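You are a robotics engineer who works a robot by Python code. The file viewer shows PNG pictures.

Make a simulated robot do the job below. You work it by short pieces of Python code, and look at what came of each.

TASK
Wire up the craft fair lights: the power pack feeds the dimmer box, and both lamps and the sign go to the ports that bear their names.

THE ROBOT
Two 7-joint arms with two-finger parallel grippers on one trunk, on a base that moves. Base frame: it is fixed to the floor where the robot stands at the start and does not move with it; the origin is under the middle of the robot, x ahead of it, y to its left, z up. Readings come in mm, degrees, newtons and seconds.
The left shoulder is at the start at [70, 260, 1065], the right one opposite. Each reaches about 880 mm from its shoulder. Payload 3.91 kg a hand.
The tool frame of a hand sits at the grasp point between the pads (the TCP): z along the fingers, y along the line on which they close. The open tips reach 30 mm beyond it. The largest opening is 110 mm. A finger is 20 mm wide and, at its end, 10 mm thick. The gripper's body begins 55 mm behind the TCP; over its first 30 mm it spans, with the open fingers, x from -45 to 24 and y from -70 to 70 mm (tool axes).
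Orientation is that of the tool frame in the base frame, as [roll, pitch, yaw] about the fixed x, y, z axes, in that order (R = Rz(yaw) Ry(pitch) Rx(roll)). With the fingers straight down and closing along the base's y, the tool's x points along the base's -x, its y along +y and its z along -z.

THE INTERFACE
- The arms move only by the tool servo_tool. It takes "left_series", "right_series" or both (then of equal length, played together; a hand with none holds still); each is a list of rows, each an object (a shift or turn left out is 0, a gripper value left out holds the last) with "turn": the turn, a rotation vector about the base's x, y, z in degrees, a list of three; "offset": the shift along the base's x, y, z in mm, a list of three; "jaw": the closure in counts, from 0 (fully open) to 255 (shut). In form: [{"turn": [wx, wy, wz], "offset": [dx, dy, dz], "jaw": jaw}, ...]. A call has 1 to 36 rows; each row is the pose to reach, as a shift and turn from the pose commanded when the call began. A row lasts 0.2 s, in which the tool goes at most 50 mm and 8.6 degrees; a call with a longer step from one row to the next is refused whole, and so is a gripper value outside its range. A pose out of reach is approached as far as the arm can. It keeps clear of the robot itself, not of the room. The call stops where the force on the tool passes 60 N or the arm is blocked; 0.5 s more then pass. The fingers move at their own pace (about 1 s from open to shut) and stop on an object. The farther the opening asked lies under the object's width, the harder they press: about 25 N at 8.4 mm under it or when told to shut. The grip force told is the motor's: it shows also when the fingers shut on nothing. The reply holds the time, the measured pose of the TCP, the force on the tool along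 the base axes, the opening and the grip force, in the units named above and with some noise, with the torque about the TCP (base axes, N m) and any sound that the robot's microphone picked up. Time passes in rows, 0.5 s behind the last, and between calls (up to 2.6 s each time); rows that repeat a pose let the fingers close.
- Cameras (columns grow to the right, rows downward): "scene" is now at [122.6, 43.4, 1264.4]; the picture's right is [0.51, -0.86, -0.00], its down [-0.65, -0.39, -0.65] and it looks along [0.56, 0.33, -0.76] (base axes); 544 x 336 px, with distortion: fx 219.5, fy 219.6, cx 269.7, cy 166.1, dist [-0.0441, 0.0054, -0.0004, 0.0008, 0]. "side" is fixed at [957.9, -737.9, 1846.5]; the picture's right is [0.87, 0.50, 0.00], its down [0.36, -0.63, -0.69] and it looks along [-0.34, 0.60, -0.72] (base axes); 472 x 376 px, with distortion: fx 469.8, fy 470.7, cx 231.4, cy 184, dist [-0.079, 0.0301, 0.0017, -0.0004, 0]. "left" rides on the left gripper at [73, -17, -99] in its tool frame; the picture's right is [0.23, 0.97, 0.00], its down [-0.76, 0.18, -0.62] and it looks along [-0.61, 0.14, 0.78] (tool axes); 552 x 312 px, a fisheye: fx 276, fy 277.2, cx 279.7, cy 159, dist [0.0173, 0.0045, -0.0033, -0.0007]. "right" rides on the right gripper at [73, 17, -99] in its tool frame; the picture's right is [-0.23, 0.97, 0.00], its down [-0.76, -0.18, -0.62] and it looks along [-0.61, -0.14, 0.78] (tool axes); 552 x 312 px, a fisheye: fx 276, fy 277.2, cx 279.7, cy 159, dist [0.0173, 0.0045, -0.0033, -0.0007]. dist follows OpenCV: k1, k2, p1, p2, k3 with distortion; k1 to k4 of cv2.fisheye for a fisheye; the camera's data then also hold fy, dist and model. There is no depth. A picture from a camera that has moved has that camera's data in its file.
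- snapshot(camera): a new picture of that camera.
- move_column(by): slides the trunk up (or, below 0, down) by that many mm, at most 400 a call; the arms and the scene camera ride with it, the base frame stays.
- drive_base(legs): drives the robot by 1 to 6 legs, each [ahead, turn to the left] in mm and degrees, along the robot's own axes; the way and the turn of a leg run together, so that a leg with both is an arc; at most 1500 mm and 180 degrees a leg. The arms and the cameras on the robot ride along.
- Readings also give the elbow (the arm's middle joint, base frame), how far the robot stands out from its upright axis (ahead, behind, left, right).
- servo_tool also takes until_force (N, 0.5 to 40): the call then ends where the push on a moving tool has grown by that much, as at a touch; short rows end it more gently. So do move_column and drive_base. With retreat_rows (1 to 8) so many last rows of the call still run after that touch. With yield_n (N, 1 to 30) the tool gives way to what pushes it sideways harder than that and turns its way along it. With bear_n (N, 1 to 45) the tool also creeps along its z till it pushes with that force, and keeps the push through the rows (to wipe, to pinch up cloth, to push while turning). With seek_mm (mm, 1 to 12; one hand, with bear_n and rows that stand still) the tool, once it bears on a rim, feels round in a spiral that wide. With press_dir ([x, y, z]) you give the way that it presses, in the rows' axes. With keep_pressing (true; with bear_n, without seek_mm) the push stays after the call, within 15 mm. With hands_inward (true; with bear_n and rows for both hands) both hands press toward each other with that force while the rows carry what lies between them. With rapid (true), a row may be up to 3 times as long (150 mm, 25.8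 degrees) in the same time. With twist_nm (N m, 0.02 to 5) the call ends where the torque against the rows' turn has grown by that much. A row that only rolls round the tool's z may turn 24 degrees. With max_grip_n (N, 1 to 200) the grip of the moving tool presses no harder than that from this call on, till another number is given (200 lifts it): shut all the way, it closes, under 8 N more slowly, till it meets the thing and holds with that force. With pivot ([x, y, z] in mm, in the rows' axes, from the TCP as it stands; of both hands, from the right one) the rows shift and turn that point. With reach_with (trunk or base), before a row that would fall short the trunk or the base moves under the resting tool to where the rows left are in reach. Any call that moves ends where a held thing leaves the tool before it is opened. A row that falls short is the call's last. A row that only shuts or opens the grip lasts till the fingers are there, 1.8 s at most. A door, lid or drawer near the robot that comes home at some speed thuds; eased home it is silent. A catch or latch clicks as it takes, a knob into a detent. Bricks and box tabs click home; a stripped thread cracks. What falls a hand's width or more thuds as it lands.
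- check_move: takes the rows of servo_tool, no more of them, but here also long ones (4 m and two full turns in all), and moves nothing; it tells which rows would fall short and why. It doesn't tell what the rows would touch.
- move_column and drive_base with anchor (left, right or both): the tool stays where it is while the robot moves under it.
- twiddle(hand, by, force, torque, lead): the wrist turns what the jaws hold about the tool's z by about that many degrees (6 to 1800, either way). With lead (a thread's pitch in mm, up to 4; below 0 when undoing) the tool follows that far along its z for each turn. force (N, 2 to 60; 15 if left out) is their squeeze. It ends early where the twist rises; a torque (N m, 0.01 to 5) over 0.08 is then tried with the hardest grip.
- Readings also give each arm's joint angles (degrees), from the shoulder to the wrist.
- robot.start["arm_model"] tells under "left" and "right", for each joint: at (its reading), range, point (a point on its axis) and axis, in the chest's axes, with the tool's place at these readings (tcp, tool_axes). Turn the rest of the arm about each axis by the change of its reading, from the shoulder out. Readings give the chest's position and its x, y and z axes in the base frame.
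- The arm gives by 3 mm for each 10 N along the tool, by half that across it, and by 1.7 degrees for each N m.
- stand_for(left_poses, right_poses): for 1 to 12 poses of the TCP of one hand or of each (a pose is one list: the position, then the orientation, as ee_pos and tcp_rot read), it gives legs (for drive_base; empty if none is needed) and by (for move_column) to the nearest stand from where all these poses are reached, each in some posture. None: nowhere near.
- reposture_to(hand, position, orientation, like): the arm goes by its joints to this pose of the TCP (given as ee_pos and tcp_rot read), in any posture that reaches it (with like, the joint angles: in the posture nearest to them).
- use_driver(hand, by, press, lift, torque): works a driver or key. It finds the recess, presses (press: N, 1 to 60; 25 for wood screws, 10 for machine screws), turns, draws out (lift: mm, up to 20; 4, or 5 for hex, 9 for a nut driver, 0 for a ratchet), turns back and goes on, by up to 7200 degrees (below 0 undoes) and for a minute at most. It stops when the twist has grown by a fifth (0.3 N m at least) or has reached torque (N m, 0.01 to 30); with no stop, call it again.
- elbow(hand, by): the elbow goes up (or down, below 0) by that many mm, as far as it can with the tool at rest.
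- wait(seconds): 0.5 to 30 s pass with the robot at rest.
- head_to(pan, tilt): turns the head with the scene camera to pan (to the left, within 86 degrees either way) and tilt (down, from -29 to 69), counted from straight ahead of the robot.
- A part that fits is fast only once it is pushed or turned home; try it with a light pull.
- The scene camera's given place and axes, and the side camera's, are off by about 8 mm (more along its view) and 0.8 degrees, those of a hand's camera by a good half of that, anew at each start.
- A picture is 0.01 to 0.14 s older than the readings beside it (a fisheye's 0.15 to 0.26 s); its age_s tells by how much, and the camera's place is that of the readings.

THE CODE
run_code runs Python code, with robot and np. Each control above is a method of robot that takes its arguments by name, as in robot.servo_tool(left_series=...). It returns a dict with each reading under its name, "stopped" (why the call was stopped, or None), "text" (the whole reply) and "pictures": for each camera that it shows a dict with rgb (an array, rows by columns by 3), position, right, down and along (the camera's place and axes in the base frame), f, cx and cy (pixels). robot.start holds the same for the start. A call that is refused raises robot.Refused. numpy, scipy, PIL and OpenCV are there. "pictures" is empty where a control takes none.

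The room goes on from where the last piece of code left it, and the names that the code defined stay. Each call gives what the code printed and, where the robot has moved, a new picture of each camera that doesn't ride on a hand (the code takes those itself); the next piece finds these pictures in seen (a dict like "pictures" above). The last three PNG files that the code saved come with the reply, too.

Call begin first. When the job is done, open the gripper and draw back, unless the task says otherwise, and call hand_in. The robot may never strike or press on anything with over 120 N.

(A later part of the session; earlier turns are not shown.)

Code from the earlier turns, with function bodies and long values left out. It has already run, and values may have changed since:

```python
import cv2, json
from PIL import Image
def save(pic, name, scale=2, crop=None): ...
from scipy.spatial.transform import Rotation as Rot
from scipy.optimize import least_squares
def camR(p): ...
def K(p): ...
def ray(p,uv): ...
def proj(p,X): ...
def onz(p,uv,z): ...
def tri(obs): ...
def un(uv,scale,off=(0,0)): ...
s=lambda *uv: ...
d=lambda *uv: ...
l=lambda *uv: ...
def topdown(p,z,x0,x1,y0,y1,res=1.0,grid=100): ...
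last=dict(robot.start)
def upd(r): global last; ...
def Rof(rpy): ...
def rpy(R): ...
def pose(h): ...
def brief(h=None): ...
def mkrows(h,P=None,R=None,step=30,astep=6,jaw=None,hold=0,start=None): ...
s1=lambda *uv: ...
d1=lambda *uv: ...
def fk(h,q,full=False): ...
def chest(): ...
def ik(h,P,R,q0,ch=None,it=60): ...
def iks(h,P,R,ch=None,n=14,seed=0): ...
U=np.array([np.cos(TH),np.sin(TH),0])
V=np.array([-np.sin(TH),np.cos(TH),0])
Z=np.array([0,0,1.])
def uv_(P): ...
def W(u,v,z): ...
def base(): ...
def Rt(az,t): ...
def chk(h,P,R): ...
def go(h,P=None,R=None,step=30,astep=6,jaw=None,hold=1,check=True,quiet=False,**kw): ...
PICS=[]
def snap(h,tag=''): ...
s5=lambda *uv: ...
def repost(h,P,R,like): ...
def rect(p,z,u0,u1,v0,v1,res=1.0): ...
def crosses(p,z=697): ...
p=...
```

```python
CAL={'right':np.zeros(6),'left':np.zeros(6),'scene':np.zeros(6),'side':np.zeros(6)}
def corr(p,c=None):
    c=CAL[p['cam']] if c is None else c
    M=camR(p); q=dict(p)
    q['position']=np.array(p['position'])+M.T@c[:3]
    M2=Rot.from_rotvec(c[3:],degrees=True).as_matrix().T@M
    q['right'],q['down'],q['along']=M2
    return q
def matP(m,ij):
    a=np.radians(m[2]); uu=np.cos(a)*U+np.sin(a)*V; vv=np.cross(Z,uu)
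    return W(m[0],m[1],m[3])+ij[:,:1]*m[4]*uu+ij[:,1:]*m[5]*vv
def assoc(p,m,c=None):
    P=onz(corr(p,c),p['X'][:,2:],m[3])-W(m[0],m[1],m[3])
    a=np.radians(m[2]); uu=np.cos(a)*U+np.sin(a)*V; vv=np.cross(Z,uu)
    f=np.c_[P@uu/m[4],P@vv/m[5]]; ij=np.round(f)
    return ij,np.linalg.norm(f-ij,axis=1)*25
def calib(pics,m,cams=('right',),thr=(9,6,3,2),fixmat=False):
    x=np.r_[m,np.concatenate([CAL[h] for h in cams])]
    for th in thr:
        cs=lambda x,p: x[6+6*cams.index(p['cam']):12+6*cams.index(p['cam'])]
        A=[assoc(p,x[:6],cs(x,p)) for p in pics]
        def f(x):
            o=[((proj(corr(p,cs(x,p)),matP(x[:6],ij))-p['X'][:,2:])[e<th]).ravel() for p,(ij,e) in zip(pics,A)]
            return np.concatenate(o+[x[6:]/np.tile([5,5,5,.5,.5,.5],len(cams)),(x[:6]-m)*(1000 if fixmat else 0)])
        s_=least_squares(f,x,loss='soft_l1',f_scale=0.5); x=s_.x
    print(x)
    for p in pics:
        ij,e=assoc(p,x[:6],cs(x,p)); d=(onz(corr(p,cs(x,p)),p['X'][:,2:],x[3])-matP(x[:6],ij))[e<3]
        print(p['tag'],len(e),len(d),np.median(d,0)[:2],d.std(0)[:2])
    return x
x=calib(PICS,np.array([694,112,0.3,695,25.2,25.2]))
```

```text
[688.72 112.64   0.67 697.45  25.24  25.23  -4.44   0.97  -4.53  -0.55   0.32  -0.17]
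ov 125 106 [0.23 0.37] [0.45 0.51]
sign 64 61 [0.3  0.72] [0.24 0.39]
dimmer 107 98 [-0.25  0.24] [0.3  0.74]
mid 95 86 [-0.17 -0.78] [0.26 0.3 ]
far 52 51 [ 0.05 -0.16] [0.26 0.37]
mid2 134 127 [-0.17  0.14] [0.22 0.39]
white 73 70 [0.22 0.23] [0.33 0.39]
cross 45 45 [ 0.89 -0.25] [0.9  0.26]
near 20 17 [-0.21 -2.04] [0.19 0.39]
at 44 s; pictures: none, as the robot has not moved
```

```python
MAT=x[:6].copy(); CAL['right']=x[6:12].copy()
def loc(p,verbose=False):
    "picture with pose refined on the mat grid"
    if 'loc' in p: return p['loc']
    if 'X' not in p: p['X']=crosses(corr(p),MAT[3])
    c0=CAL[p['cam']]; c=c0.copy()
    if len(p['X'])>=8:
      for th in (7,3,1.5):
        ij,e=assoc(p,MAT,c)
        f=lambda c: np.r_[((proj(corr(p,c),matP(MAT,ij))-p['X'][:,2:])[e<th]).ravel(),(c-c0)/np.array([3,3,3,.6,.6,.6])]
        c=least_squares(f,c,loss='soft_l1',f_scale=0.5).x
    q=corr(p,c); p['loc']=q
    if verbose: print(p['tag'],len(p['X']),'dpos uvz',uv_(q['position']-corr(p)['position']),'drot',c[3:]-c0[3:])
    return q
T={p['tag']:p for p in PICS}
for p in PICS: loc(p,True)
def o(tag,x,y,sc=2.5): return (loc(T[tag]),un((x,y),sc))
def show(n,*obs):
    X,e=tri(obs); print(n,uv_(X),e); return X
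PT={}
PT['IN']=show('IN',o('ov',519,274),o('dimmer',852,304),o('cross',1356,170))
PT['RED']=show('RED',o('ov',459,279),o('dimmer',742,287),o('cross',1315,71))
PT['SIGN']=show('SIGN',o('ov',403,284),o('dimmer',635,273))
PT['TEAL']=show('TEAL',o('ov',352,289),o('dimmer',536,261))
PT['red']=show('red',o('ov',290,303),o('dimmer',407,254),o('sign',280,504))
PT['teal']=show('teal',o('ov',172,553),o('dimmer',192,580),o('sign',143,712))
PT['sign']=show('sign',o('sign',763,343),o('far',159,520))
show('panel top R front',o('ov',776,33),o('sign',985,438),o('dimmer',1350,88),o('far',64,592))
show('panel top R back',o('ov',772,9),o('sign',980,398),o('dimmer',1344,54),o('far',50,518))
show('panel top L front',o('ov',473,112),o('sign',518,441),o('dimmer',908,33))
show('base back R',o('sign',946,304),o('far',307,351))
show('base front L',o('ov',524,180),o('sign',582,463),o('dimmer',851,165))
show('red shade face',o('ov',163,271),o('sign',121,490),o('dimmer',210,195))
show('red shade top',o('ov',100,277),o('sign',48,473),o('dimmer',90,199))
show('red stem base',o('ov',236,313),o('sign',223,490),o('dimmer',318,251))
show('teal stem base',o('ov',158,489),o('sign',128,641),o('dimmer',173,486))
show('strip corner',o('sign',1104,165),o('far',458,72))
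show('strip corner low',o('sign',1078,231),o('far',457,130))
print('B1 tip',uv_(onz(*o('far',600,261),703)),'front',uv_(onz(*o('far',594,286),703)),'rear',uv_(onz(*o('far',569,366),703)),'relief',uv_(onz(*o('far',560,400),703)),uv_(onz(*o('far',566,320),703))-uv_(onz(*o('far',598,330),703)))
```

```text
ov 125 dpos uvz [-0.2  -1.07 -1.19] drot [ 0.03 -0.09  0.01]
sign 64 dpos uvz [-0.7  -1.78 -0.01] drot [ 0.05 -0.12 -0.05]
dimmer 107 dpos uvz [-2.05 -1.27 -0.29] drot [ 0.39 -0.04 -0.09]
mid 95 dpos uvz [-0.5   0.04 -0.26] drot [ 0.13 -0.13 -0.07]
far 52 dpos uvz [-0.93 -0.23 -0.08] drot [ 0.19 -0.16 -0.04]
mid2 134 dpos uvz [-0.68 -0.96 -0.05] drot [ 0.2  -0.08 -0.01]
white 73 dpos uvz [-0.56 -1.33  0.04] drot [ 0.26 -0.11 -0.04]
cross 45 dpos uvz [ 0.68 -0.6  -1.26] drot [ 0.23 -0.19 -0.07]
near 20 dpos uvz [0.69 0.14 0.41] drot [ 0.36 -0.06 -0.1 ]
IN [737.43 199.15 738.2 ] [0.1, 0.4, 0.5]
RED [736.95 243.09 737.43] [0.3, 0.3, 0.2]
SIGN [736.37 287.52 736.44] [0.3, 0.3]
TEAL [735.69 331.35 737.06] [0.4, 0.4]
red [733.79 406.93 721.75] [1.2, 0.6, 0.6]
teal [528.87 539.55 722.63] [0.8, 0.9, 0.3]
sign [879.84 126.53 724.8 ] [0.5, 0.5]
panel top R front [838.37  33.07 823.39] [1.0, 1.1, 0.8, 0.7]
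panel top R back [852.48  35.26 823.91] [0.3, 0.9, 0.6, 0.3]
panel top L front [807.83 198.1  822.53] [0.9, 0.8, 0.4]
base back R [914.82  38.37 723.54] [0.4, 0.4]
base front L [802.99 207.16 724.36] [4.1, 0.3, 4.2]
red shade face [733.43 425.19 835.47] [0.5, 0.3, 0.6]
red shade top [728.33 474.96 857.28] [2.1, 0.9, 2.7]
red stem base [729.26 462.23 725.8 ] [1.0, 0.5, 0.5]
teal stem base [582.52 559.21 724.52] [0.3, 1.2, 1.1]
strip corner [1001.59  -38.52  726.94] [9.3, 9.3]
strip corner low [969.88 -30.83 721.8 ] [0.5, 0.5]
B1 tip [911.78 -61.63 703.  ] front [904.47 -57.56 703.  ] rear [882.76 -43.05 703.  ] relief [873.65 -37.43 703.  ] [6.96 8.92 0.  ]
at 44 s; pictures: none, as the robot has not moved
```

```python
go('right',W(430,260,800),Rt(-130,-55),hold=1)
go('right',W(455,255,765),Rt(-165,-72),hold=3); p=snap('right','packfront'); save(p,'a.png',2.5)
go('right',W(480,110,770),Rt(-140,-45),hold=3); p=snap('right','crossclose'); save(p,'b.png',2.5)
go('right',W(470,-75,760),Rt(-150,-35),hold=3); p=snap('right','whiteplugs'); save(p,'c.png',2.5)
```

```text
right uvz [430.75 262.64 802.4 ] F [ 1.  -0.7 -0.8] open 109.6 q [  37   31 -106  124   32  -51 -147] stop None
Traceback (most recent call last):
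  File "code19", line 3, in <module>
    go('right',W(455,255,765),Rt(-165,-72),hold=3); p=snap('right','packfront'); save(p,'a.png',2.5)
    ~~^^^^^^^^^^^^^^^^^^^^^^^^^^^^^^^^^^^^^^^^^^^^
  File "code9", line 12, in go
    if 'fall short' in t and 'would fall short' in t: raise Exception(t)
                                                      ^^^^^^^^^^^^^^^^^^
Exception: right hand would fall short: row 7, 8 (row 7: joint 5, 7 at its end (1 is at the shoulder); short by 4.0 mm and 6.0 degrees; another posture of the arm reaches the last pose; with reach_with the robot looks for a place from which the rows are in reach)
at 46 s; pictures: scene, side
```

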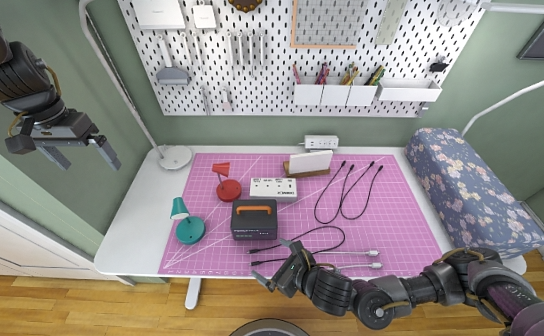

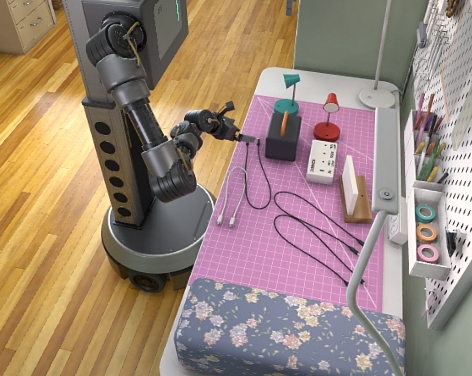

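```python
go('right',W(465,245,765),Rt(-145,-66),hold=3); p=snap('right','packfront'); save(p,'a.png',2.5)
go('right',W(490,110,770),Rt(-130,-45),hold=3); p=snap('right','crossclose'); save(p,'b.png',2.5)
go('right',W(470,-75,760),Rt(-140,-35),hold=3); p=snap('right','whiteplugs'); save(p,'c.png',2.5)
```

```text
right uvz [464.07 244.68 763.9 ] F [-0.5 -0.1 -0.1] open 109.6 q [  25   27 -103  110   56  -35 -159] stop None
right uvz [491.63 109.81 772.  ] F [-1.  -1.1  0.1] open 109.6 q [  53   50 -109  120    2  -36 -118] stop None
right uvz [468.67 -74.76 760.6 ] F [-0.3  0.3 -0.6] open 109.6 q [  54   72 -110  118   -4  -22 -114] stop None
at 52 s; pictures: scene, side, a.png, b.png, c.png
```

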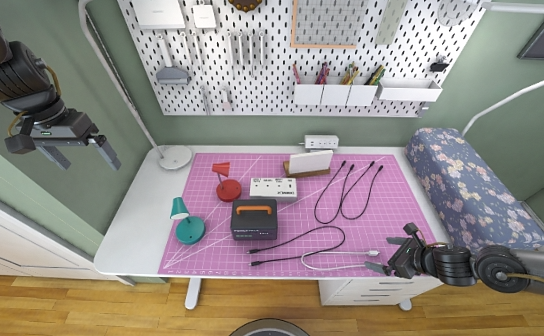

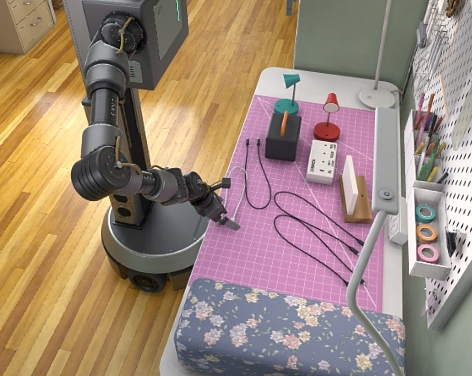

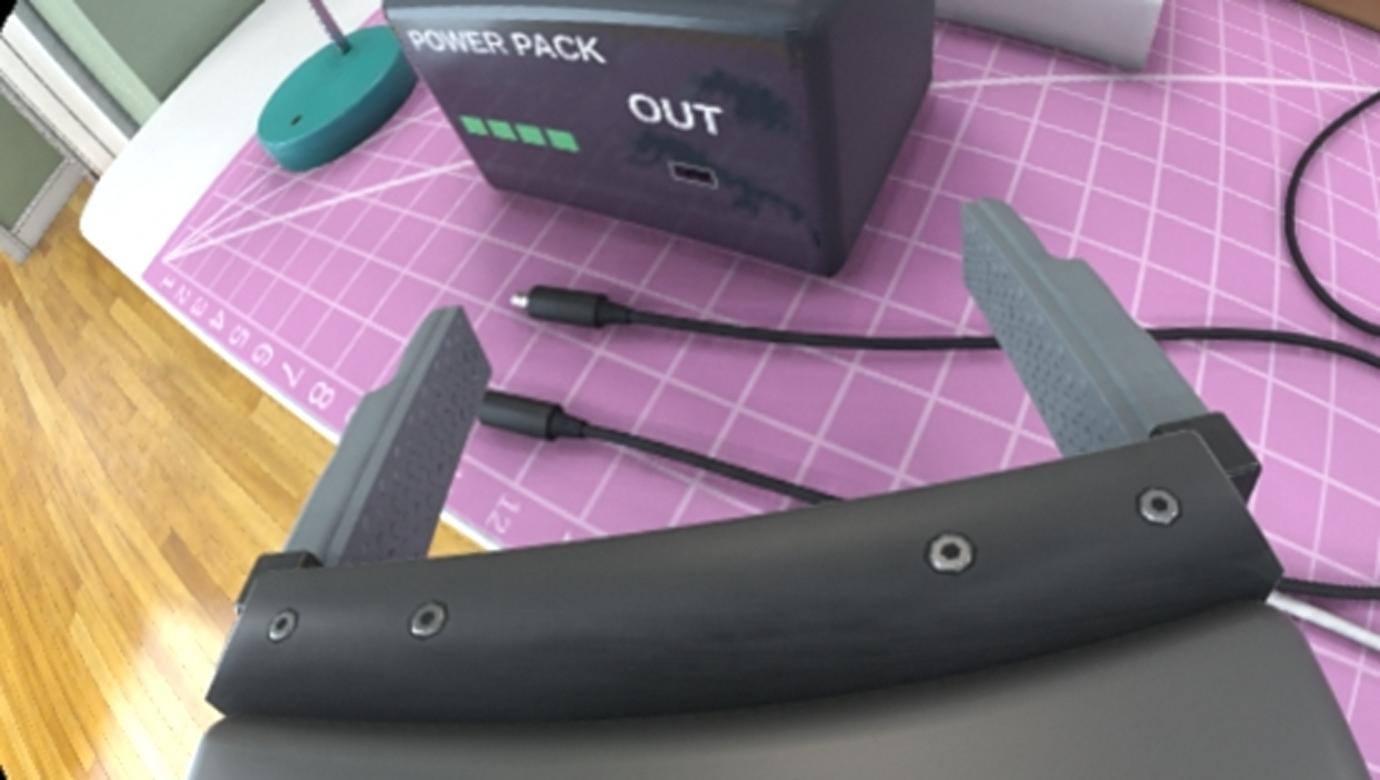

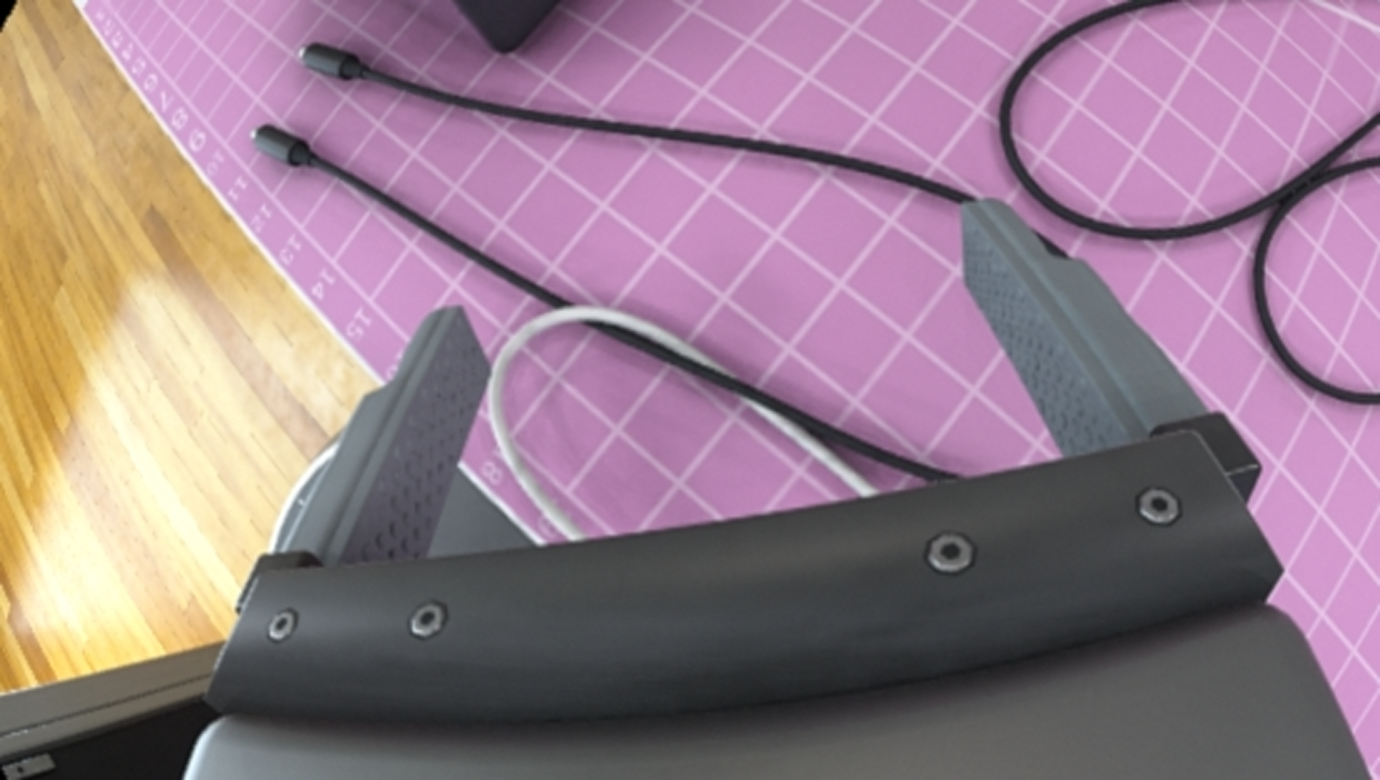

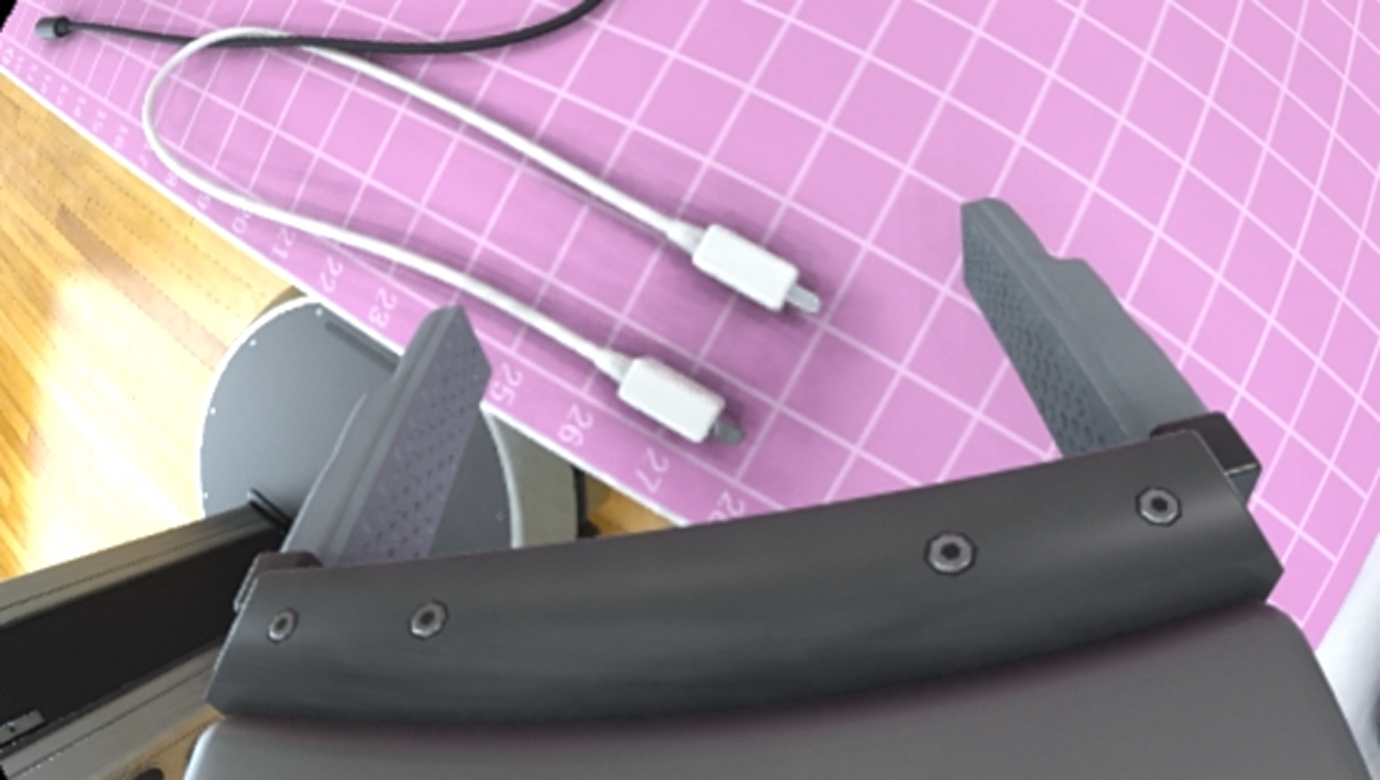

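```python
T={p['tag']:p for p in PICS}
save(T['whiteplugs'],'a.png',9,(230,75,340,190))
go('right',W(430,-110,740),Rt(-140,-60),hold=3); p=snap('right','wp2'); save(p,'b.png',2.5)
T={p['tag']:p for p in PICS}
save(T['packfront'],'c.png',12,(235,30,325,100))
```

```text
right uvz [ 429.44 -111.42  740.6 ] F [ 1.3 -0.3 -0.3] open 109.6 q [  33   71 -115  103   40    6 -128] stop None
at 53 s; pictures: scene, side, a.png, b.png, c.png
```

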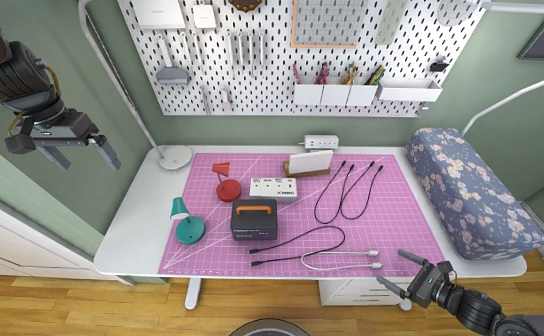

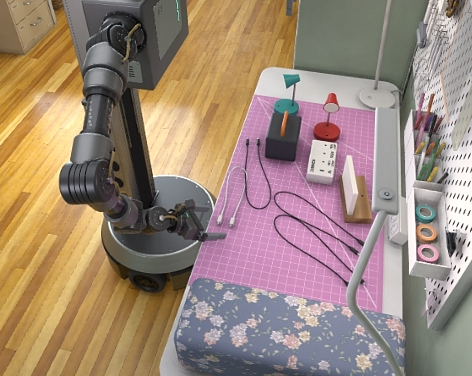

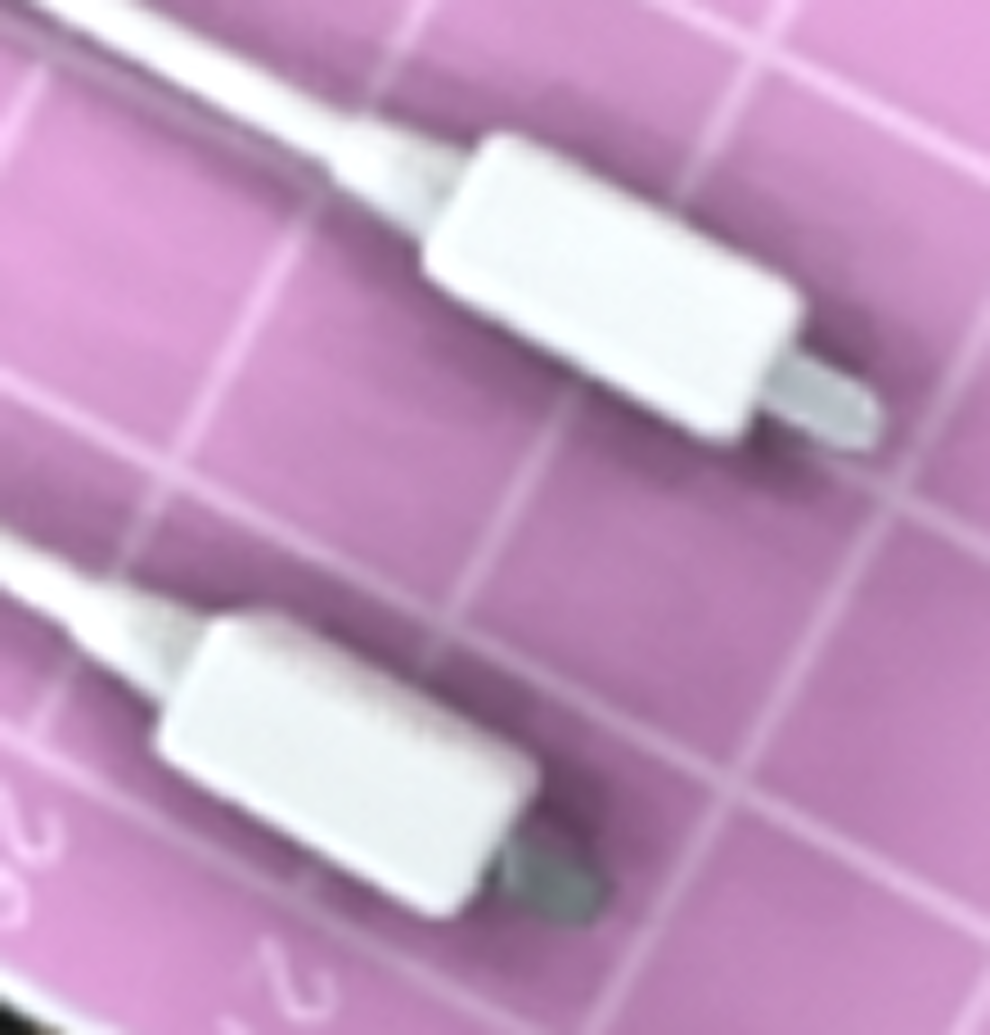

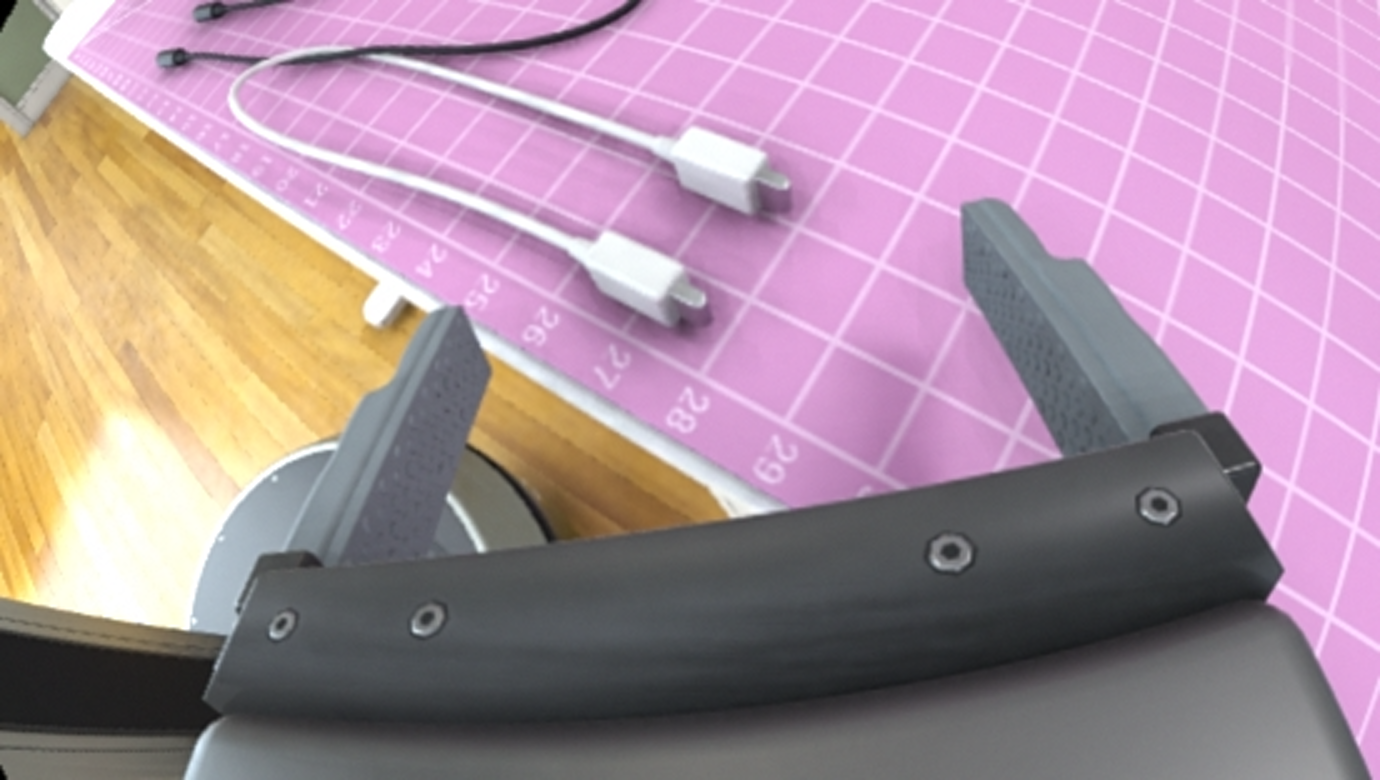

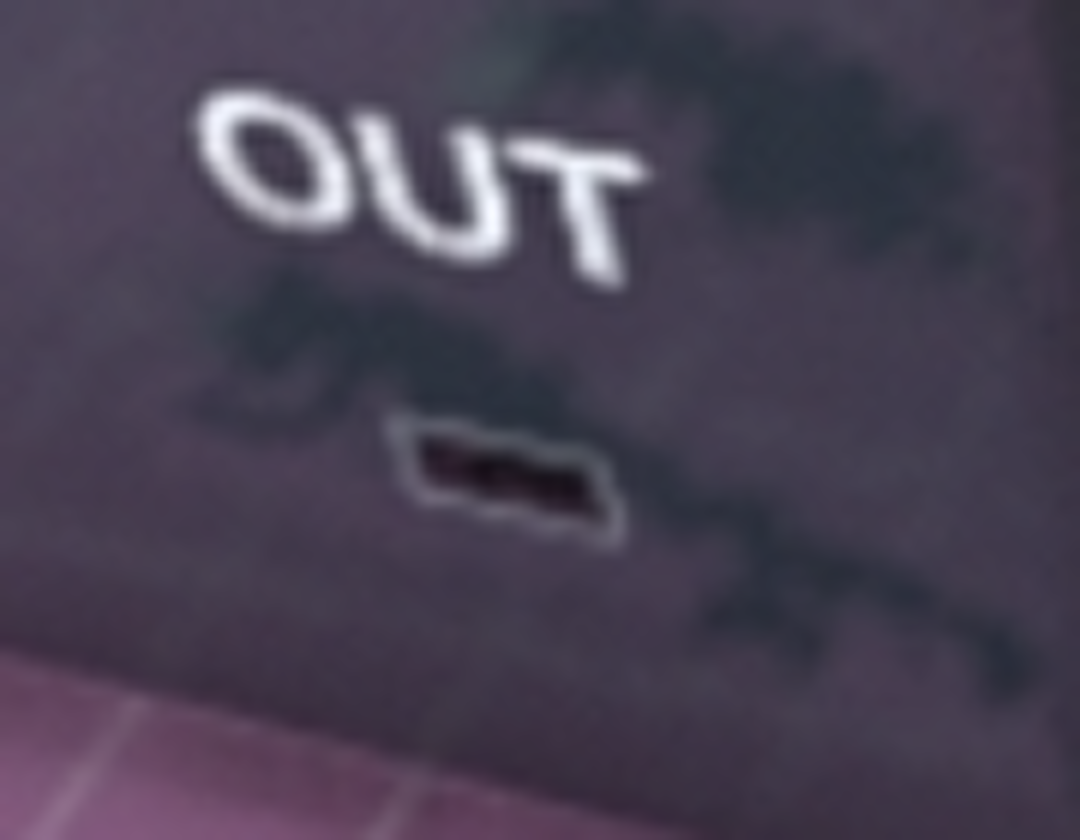

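```python
T={p['tag']:p for p in PICS}
for t_ in ('packfront','crossclose','whiteplugs','wp2'): loc(T[t_],True)
show('Wfar tip',o('whiteplugs',819,304),o('wp2',789,185))
show('Wfar top front',o('whiteplugs',784,286),o('wp2',757,166))
show('Wfar top rear',o('whiteplugs',703,242),o('wp2',686,137))
show('Wnear top front',o('whiteplugs',709,422),o('wp2',672,279))
show('Wnear top rear',o('whiteplugs',628,375),o('wp2',599,243))
show('Wnear relief',o('whiteplugs',598,353),o('wp2',570,245))
for n,a in [('pack FR bottom',o('packfront',832,276)),('FL',o('packfront',492,190)),('BR',o('packfront',932,88)),('FR',o('cross',846,126)),('BR',o('cross',1084,92)),('FR',o('crossclose',508,51))]:
    print(n,uv_(onz(*a,MAT[3])))
show('green1',o('packfront',566,141),o('near',1041,173))
show('green4',o('packfront',474,124),o('near',989,35))
show('K',o('packfront',594,50),o('near',1134,218))
for n,a in [('A far tip',o('near',868,209)),('front',o('near',881,234)),('rear',o('near',917,312)),('A near tip',o('near',751,257)),('front',o('near',762,282)),('rear',o('near',794,362))]:
    print(n,uv_(onz(*a,MAT[3]+5.6)))
show('A far tip',o('near',868,209),o('packfront',512,299))
im=np.hstack([cv2.resize(T['mid']['rgb'][100:220,230:380],None,fx=5,fy=5,interpolation=cv2.INTER_CUBIC),cv2.resize(T['mid2']['rgb'][40:160,200:350],None,fx=5,fy=5,interpolation=cv2.INTER_CUBIC)])
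Image.fromarray(im).save('a.png'); save(T['mid2'],'b.png',2.5)
```

```text
packfront 81 dpos uvz [ 2.   -0.98  1.34] drot [ 0.1   0.01 -0.03]
crossclose 67 dpos uvz [ 0.24 -2.3  -0.8 ] drot [ 0.31 -0.27  0.01]
whiteplugs 69 dpos uvz [-0.01 -2.42  0.5 ] drot [ 0.31 -0.09 -0.01]
wp2 84 dpos uvz [ 1.99 -1.14  0.62] drot [ 0.31 -0.21 -0.06]
Wfar tip [492.72 -87.83 710.07] [0.0, 0.0]
Wfar top front [492.32 -78.13 713.05] [0.4, 0.4]
Wfar top rear [492.28 -54.74 713.65] [0.6, 0.6]
Wnear top front [452.63 -78.35 713.9 ] [0.2, 0.2]
Wnear top rear [452.68 -54.08 713.5 ] [0.4, 0.4]
Wnear relief [451.9  -41.6  705.39] [0.4, 0.4]
pack FR bottom [537.87 255.74 697.45]
FL [530.28 401.22 697.45]
BR [639.61 255.57 697.45]
FR [534.92 256.05 697.45]
BR [640.06 258.04 697.45]
FR [536.02 259.28 697.45]
green1 [528.08 338.49 741.43] [0.2, 0.2]
green4 [527.   381.14 741.63] [0.4, 0.4]
K [528.5  312.21 780.04] [0.6, 0.6]
A far tip [486.8  349.63 703.05]
front [488.93 341.05 703.05]
rear [494.45 315.63 703.05]
A near tip [448.84 341.17 703.05]
front [450.71 332.84 703.05]
rear [455.76 307.42 703.05]
A far tip [486.5  349.03 704.72] [0.0, 0.0]
at 53 s; pictures: a.png, b.png
```

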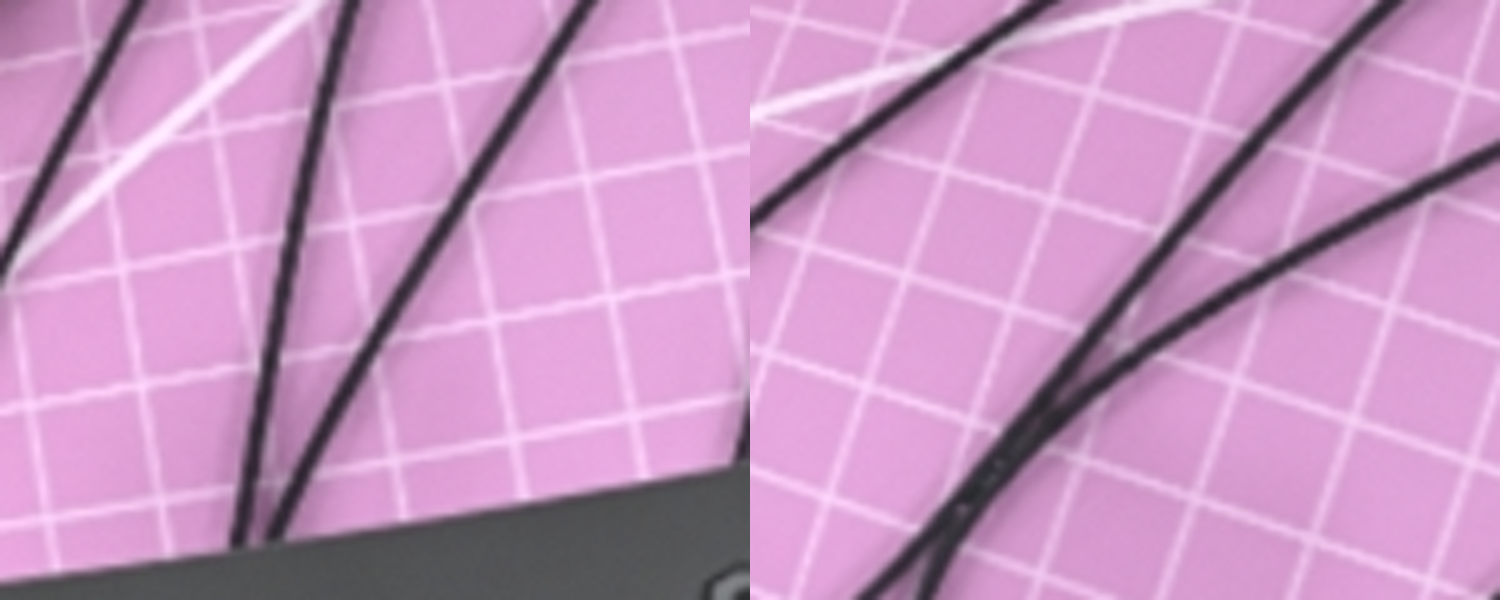

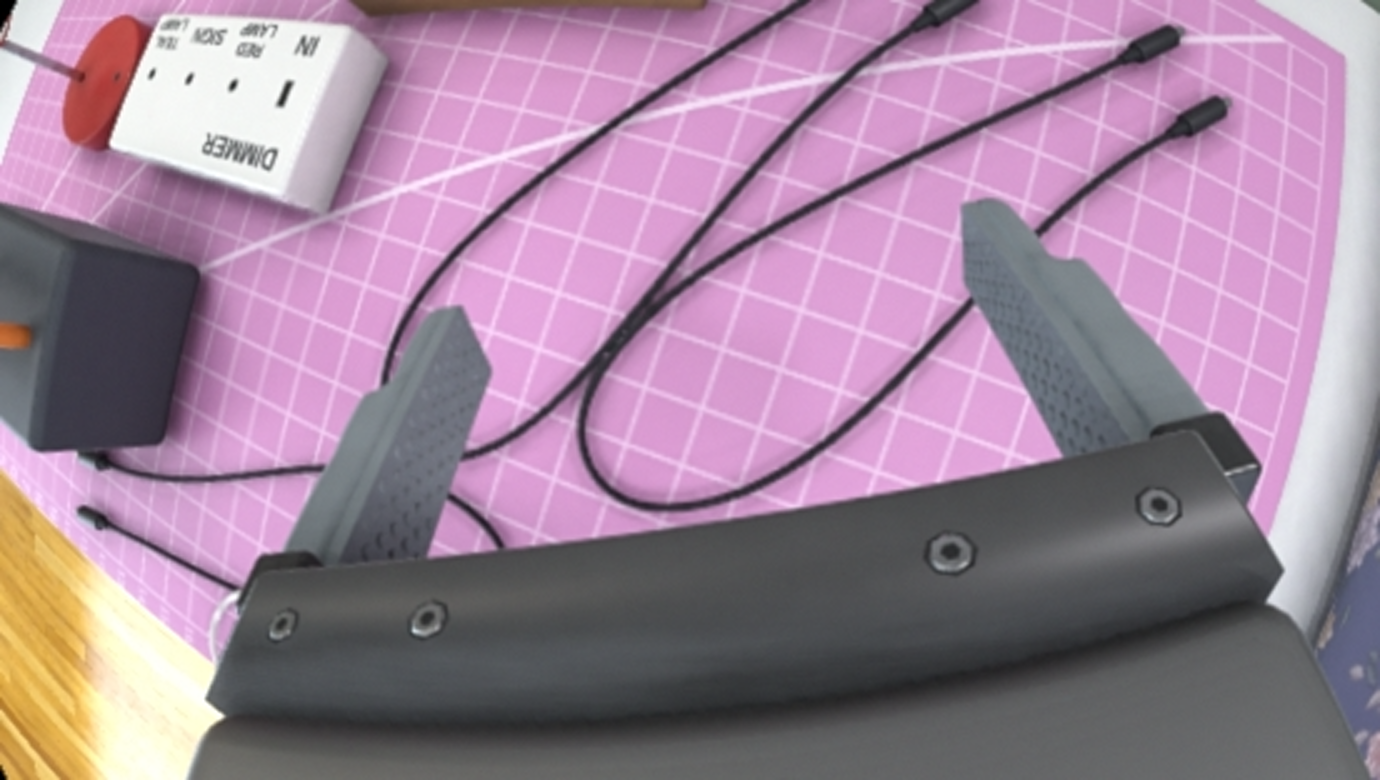

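```python
print('dimmer corners',[uv_(onz(*o('dimmer',*a),737.5)) for a in [(508,170),(922,216),(890,433),(478,365)]])
show('handle L',o('ov',203,514),l(1015,240)); print(uv_(onz(*l(745,245),828)),uv_(onz(*l(1010,240),828)))
show('pack top BL',o('ov',219,431),o('dimmer',287,508),l(1012,318))
show('teal shade top',o('ov',36,468),s5(398,408),d(397,72))
show('teal shade face',o('ov',60,541),s5(402,462))
show('bin TL',s5(745,91),s1(433,436)); show('bin BL',s5(748,158),s1(437,486)); show('bin BR',s5(963,163),s1(628,475));show('tray BL',s5(1000,141),s1(643,458))
show('peg BR',s5(1103,210),s1(779,496)); show('cushion',s5(1100,243),s1(772,523))
def sd_box(P,c,hs,yaw=0):
    a=np.radians(yaw); M=np.array([[np.cos(a),np.sin(a),0],[-np.sin(a),np.cos(a),0],[0,0,1]])
    q=np.abs((P-np.array(c))@M.T)-np.array(hs); return np.linalg.norm(np.maximum(q,0),axis=1)+np.minimum(q.max(1),0)
def sd_rng(P,u0,u1,v0,v1,z0,z1): return sd_box(P,[(u0+u1)/2,(v0+v1)/2,(z0+z1)/2],[(u1-u0)/2,(v1-v0)/2,(z1-z0)/2])
def sd_cap(P,a,b,r0,r1=None):
    a=np.array(a,float);b=np.array(b,float); t=np.clip((P-a)@(b-a)/((b-a)@(b-a)),0,1)
    return np.linalg.norm(P-a-t[:,None]*(b-a),axis=1)-(r0+t*((r1 or r0)-r0))
def sd_cyl(P,c,r,z0,z1):
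    q=np.c_[np.hypot(P[:,0]-c[0],P[:,1]-c[1])-r,np.abs(P[:,2]-(z0+z1)/2)-(z1-z0)/2]; return np.linalg.norm(np.maximum(q,0),axis=1)+np.minimum(q.max(1),0)
OBS={'table':lambda P:sd_rng(P,400,1040,-650,870,660,697.5),
'pack':lambda P:sd_rng(P,527,645,253,405,697,800),'handle':lambda P:sd_rng(P,577,597,275,385,800,838),
'dimmer':lambda P:sd_rng(P,690,780,174,357,697,737.5),
'panel':lambda P:sd_box(P,(830,116.5,770),(7.5,85,54),10.5),'signbase':lambda P:sd_box(P,(858,121,710),(43,90,14),10.5),
'redbase':lambda P:sd_cyl(P,(731.5,438),45,697,724),'redstem':lambda P:sd_cap(P,(729,462,724),(729,466,850),4),'redshade':lambda P:sd_cap(P,(732.5,436,840),(728.5,470,855),25,14),
'tealbase':lambda P:sd_cyl(P,(558,550),45,697,724),'tealstem':lambda P:sd_cap(P,(582.5,559,724),(586,560,850),4),'tealshade':lambda P:sd_cap(P,(557,550,840),(590,562,855),25,14),
'wall':lambda P:1020-P[:,0],'pegboard':lambda P:sd_rng(P,985,1030,-400,720,885,2000),'bins':lambda P:sd_rng(P,925,1030,-380,150,940,1150),
'strip':lambda P:sd_rng(P,965,1030,-42,112,697,785),'cushion':lambda P:sd_rng(P,430,1020,-620,-365,697,870),
'bar':lambda P:sd_cap(P,(815,-210,1313),(830,-560,1313),30),'lwall':lambda P:sd_rng(P,535,1030,865,2000,0,2500),
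'biglamp':lambda P:np.minimum(np.minimum(sd_cyl(P,(914,724),85,697,725),sd_cap(P,(925,770,700),(925,770,1400),15)),sd_cap(P,(920,770,1400),(860,330,1400),40))}
def boxpts(x0,x1,y0,y1,z0,z1,s=8):
    g=np.array(np.meshgrid(*[np.linspace(a,b,max(2,int((b-a)/s)+1)) for a,b in((x0,x1),(y0,y1),(z0,z1))])).reshape(3,-1).T
    e=(np.isclose(g[:,0],x0)|np.isclose(g[:,0],x1)|np.isclose(g[:,1],y0)|np.isclose(g[:,1],y1)|np.isclose(g[:,2],z0)|np.isclose(g[:,2],z1)); return g[e]
def handpts(h,op=30):
    sg=1 if h=='right' else -1
    M=np.array([[-.23*sg,.97,0],[-.76,-.18*sg,-.62],[-.61,-.14*sg,.78]])
    cam=boxpts(-22,22,-22,22,-32,3)@M+np.array([73,17*sg,-99])
    f=np.vstack([boxpts(-10,10,op/2,op/2+10,5,30,5),boxpts(-11,11,op/2,op/2+16,-55,5,6)])
    return {'fing':np.vstack([f,f*[1,-1,1]]),'body':np.vstack([boxpts(-45,24,-70,70,-85,-55),boxpts(-47,30,-62,62,-115,-85)]),'cam':cam}
HP={(h,op):handpts(h,op) for h in('left','right') for op in(12,30,110)}
DM=np.array([U,V,Z])
def clear(h,P,R,pts=None,op=30,skip=(),n=3):
    out=[]
    parts={k:((v@R.T+P)@DM.T,0) for k,v in HP[h,op].items()}
    parts['wrist']=((np.array([[0,0,-125],[0,0,-150],[0,0,-190.]])@R.T+P)@DM.T,48)
    if pts is not None:
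        seg=lambda a,b,k:np.linspace(a,b,k)@DM.T
        parts['j5']=(seg(pts[5],pts[4],3),55); parts['fore']=(seg(pts[4],pts[3],8),48); parts['elbow']=(seg(pts[3],pts[3],1),75); parts['upper']=(seg(pts[3],pts[1],8),55)
    for k,(Q,r_) in parts.items():
        for on,f in OBS.items():
            if (k,on) in skip: continue
            out.append((round(float(f(Q).min()-r_)),k,on))
    return sorted(out)[:n]
def armpts(h):
    c,C=chest(); return fk(h,last[h+'_joint angles'],True)[2]@C.T+c
print(clear('right',*pose('right'),armpts('right')))
```

```text
dimmer corners [array([773.99, 353.75, 737.5 ]), array([777.73, 176.93, 737.5 ]), array([690.74, 176.24, 737.5 ]), array([687.74, 349.5 , 737.5 ])]
handle L [580.21 386.34 816.79] [0.9, 0.9]
[577.71 280.53 828.  ] [575.73 379.33 828.  ]
pack top BL [627.22 397.61 797.82] [6.5, 6.0, 5.4]
teal shade top [598.87 563.39 849.8 ] [1.3, 0.7, 1.7]
teal shade face [543.01 546.88 833.48] [2.7, 2.7]
bin TL [ 977.19  188.42 1032.23] [0.3, 0.3]
bin BL [934.67 181.95 966.97] [1.0, 1.0]
bin BR [ 940.31 -102.66  961.25] [0.3, 0.3]
tray BL [ 910.54 -123.27 1001.28] [0.9, 0.9]
peg BR [1008.4  -384.03  866.12] [0.4, 0.4]
cushion [ 928.6  -342.35  857.02] [0.8, 0.8]
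[(19, 'fing', 'table'), (32, 'body', 'table'), (70, 'wrist', 'table')]
at 53 s; pictures: none, as the robot has not moved
```

```python
OBS['bins']=lambda P:sd_rng(P,915,1030,-380,195,945,1150)
OBS['pack']=lambda P:sd_rng(P,527,641,253,403,697,800)
OBS['handle']=lambda P:sd_rng(P,570,595,272,390,800,836)
OBS['cushion']=lambda P:sd_rng(P,430,1020,-620,-342,697,865)
OBS['pegboard']=lambda P:sd_rng(P,995,1030,-400,720,865,2000)
def jaw(mm): return int(np.clip(round(255*(1-(mm-0.7)/109.4)),0,255))
def path(h,wps,step=30,astep=6,jaw=None,hold=1,dry=False,**kw):
    p0,R0=pose(h); rows=[]; pa,Ra=p0,R0
    for P,R in wps:
        P=pa if P is None else np.array(P,float); R=Ra if R is None else R
        w=Rot.from_matrix(R@Ra.T).as_rotvec(degrees=True)
        n=max(1,int(np.ceil(max(np.linalg.norm(P-pa)/step,np.linalg.norm(w)/astep))))
        for i in range(1,n+1):
            Ri=Rot.from_rotvec(w*i/n,degrees=True).as_matrix()@Ra
            row={'offset':[float(v) for v in pa+(P-pa)*i/n-p0],'turn':[float(v) for v in Rot.from_matrix(Ri@R0.T).as_rotvec(degrees=True)]}
            if jaw is not None: row['jaw']=int(jaw)
            rows.append(row)
        pa,Ra=P,R
    rows+=[dict(rows[-1]) for i in range(hold)]
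    if len(rows)>36: raise Exception('too many rows %d'%len(rows))
    t=robot.check_move(**{h+'_series':rows})['text']
    if dry: return t
    if 'would fall short' in t: raise Exception(t)
    r=upd(robot.servo_tool(**{h+'_series':rows},**kw))
    print(h,'uvz',uv_(pose(h)[0]),'F',np.array(r[h+'_force']),'open',r[h+'_opening'],'q',np.array(r[h+'_joint angles']).round().astype(int),'stop',r['stopped'], [l for l in r['text'].split('\n') if 'sound' in l or 'heard' in l])
    if r['stopped'] and 'until_force' not in kw: raise Exception(r['text'])
    return r
path('right',[(W(452,-80,800),Rt(-170,-25)),(W(452,-66,800),Rt(135,-5)),(W(452,-66,770),Rt(90,0))],astep=7,jaw=jaw(30),hold=2)
p=snap('right','wn'); save(p,'a.png',2.5); print(clear('right',*pose('right'),armpts('right')))
```

```text
right uvz [452.73 -64.12 768.6 ] F [0.4 0.1 0.1] open 29.5 q [  72   52 -109  117  -63  -25   61] stop None []
[(41, 'fing', 'table'), (126, 'body', 'table'), (148, 'wrist', 'table')]
at 58 s; pictures: scene, side, a.png
```

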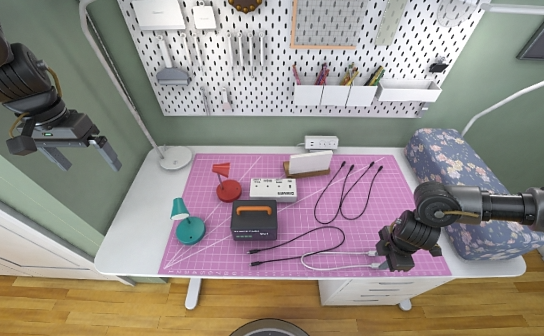

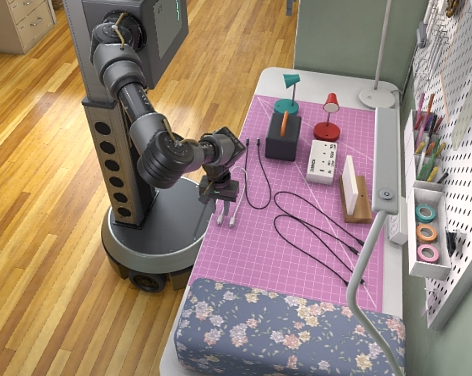

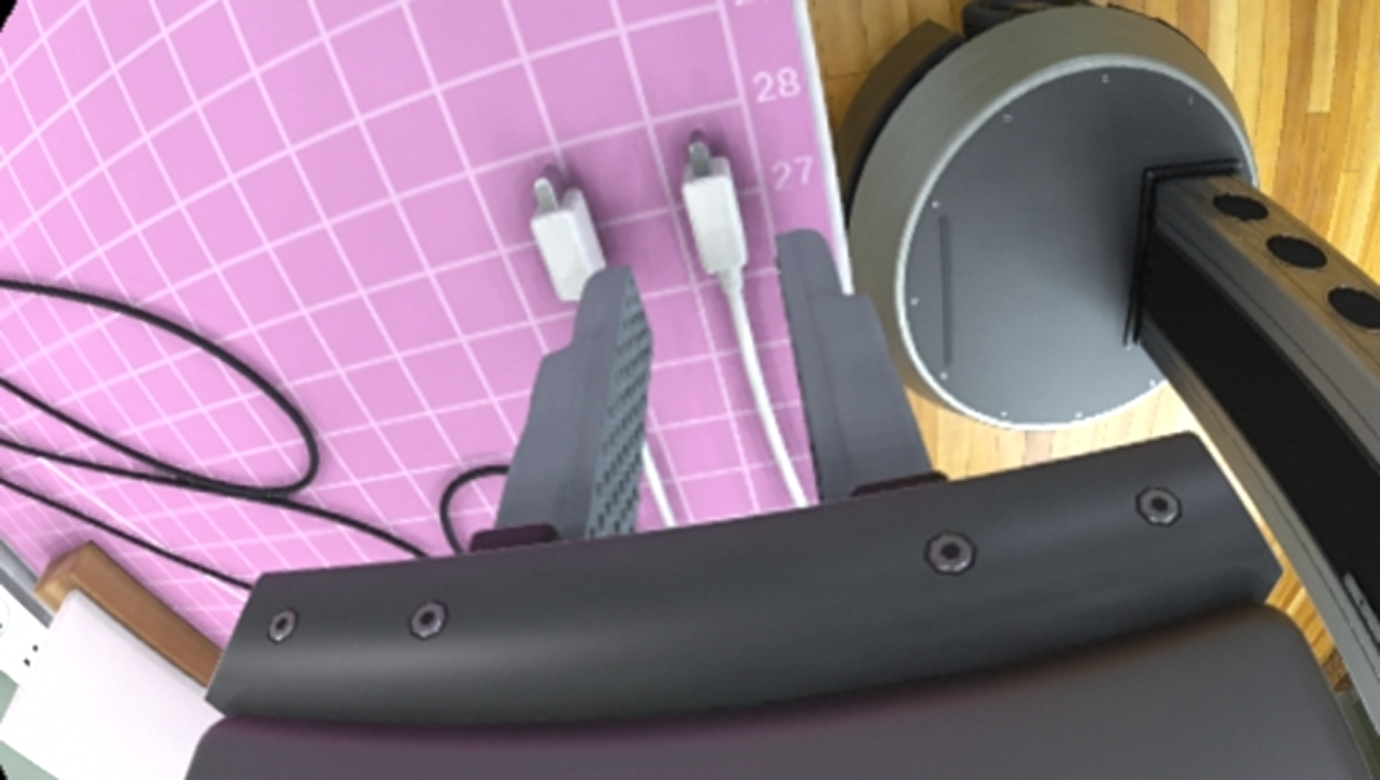

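```python
def overlay(p,segs,name,scale=2.5,crop=None,col=(0,255,0)):
    a=p['rgb']; off=(0,0)
    if crop: a=a[crop[1]:crop[3],crop[0]:crop[2]]; off=crop[:2]
    im=cv2.resize(np.ascontiguousarray(a),None,fx=scale,fy=scale,interpolation=cv2.INTER_CUBIC)
    for s_ in segs:
        s_=np.array(s_,float).reshape(-1,3)
        uv=(proj(p,s_).reshape(-1,2)-off+.5)*scale-.5
        if len(uv)==1: cv2.drawMarker(im,tuple(int(round(v)) for v in uv[0]),col,cv2.MARKER_CROSS,12,1)
        else: cv2.polylines(im,[np.round(uv*16).astype(np.int32)],False,col,1,cv2.LINE_AA,4)
    if name: Image.fromarray(im).save(name)
    return im
def fingersegs(P,R,op):
    out=[]
    for sg in(1,-1):
        y=sg*op/2
        out.append(np.array([[10,y,-30],[10,y,30],[-10,y,30],[-10,y,-30]])@R.T+P)
    return out
go('right',W(452.5,-66,738),Rt(90,0),hold=1)
r=go('right',W(452.5,-66,720),Rt(90,0),step=1.5,hold=0,until_force=2.5); print(r['text'])
p=snap('right','touch0'); loc(p,True)
overlay(corr(p),fingersegs(*p['tcp'],p['opening']),'a.png',6,(200,50,380,220))
overlay(corr(T['wp2']),fingersegs(*T['wp2']['tcp'],T['wp2']['opening']),'b.png',4,(130,50,480,220))
```

```text
right uvz [453.75 -66.79 737.8 ] F [ 0.3  0.1 -0.7] open 29.5 q [  70   51 -112  112  -59  -26   58] stop None
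right uvz [451.15 -66.07 723.  ] F [-0.2  0.   0.7] open 29.2 q [  68   50 -112  111  -57  -26   56] stop stopped in row 12 (right hand): the force on the tool changed by as much as was asked; the commanded pose now lies on the row's line, as far along as the tool got
time: 62.2
left_ee_pos: [330.9, 792.8, 1096.4]
left_tcp_rot: [179.9, 0.0, -163.9]
left_force: [0.9, 0.2, 0.2]
left_ft_torque: [-0.01, -0.01, 0.01]
left_opening: 110.1
left_finger_force: 0.1
left_joint angles: [131.6, 53.6, -122.2, 113.5, -83.3, 22.6, 144.4]
left_elbow: [105.6, 879.4, 1373.3]
right_ee_pos: [452.4, 56.9, 723.0]
right_tcp_rot: [179.8, -0.2, -74.2]
right_force: [-0.2, 0.0, 0.7]
right_ft_torque: [0.01, 0.02, 0.01]
right_opening: 29.2
right_finger_force: 0.0
right_joint angles: [67.6, 50.2, -111.6, 110.6, -57.4, -26.2, 55.8]
right_elbow: [452.2, -145.2, 1110.0]
right joints allow a turn about the tool's z of: [120.0, -230.0]
trunk travel left (down, up): [-731.0, 209.0]
robot x, y, heading: [7.8, 277.4, 16.2]
stands out: [508.0, 284.0, 629.0, 610.0]
chest position: [6.2, 279.1, 1220.6]
chest axes: [[0.961, 0.2766, -0.0001], [-0.2766, 0.961, -0.0001], [0.0001, 0.0001, 1.0]]
head pan, tilt: [0.0, 48.1]
stopped in row 12 (right hand): the force on the tool changed by as much as was asked; the commanded pose now lies on the row's line, as far along as the tool got
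touch0 52 dpos uvz [-0.73  3.97  1.83] drot [ 0.17 -0.05 -0.09]
at 62 s; pictures: scene, side, a.png, b.png
```

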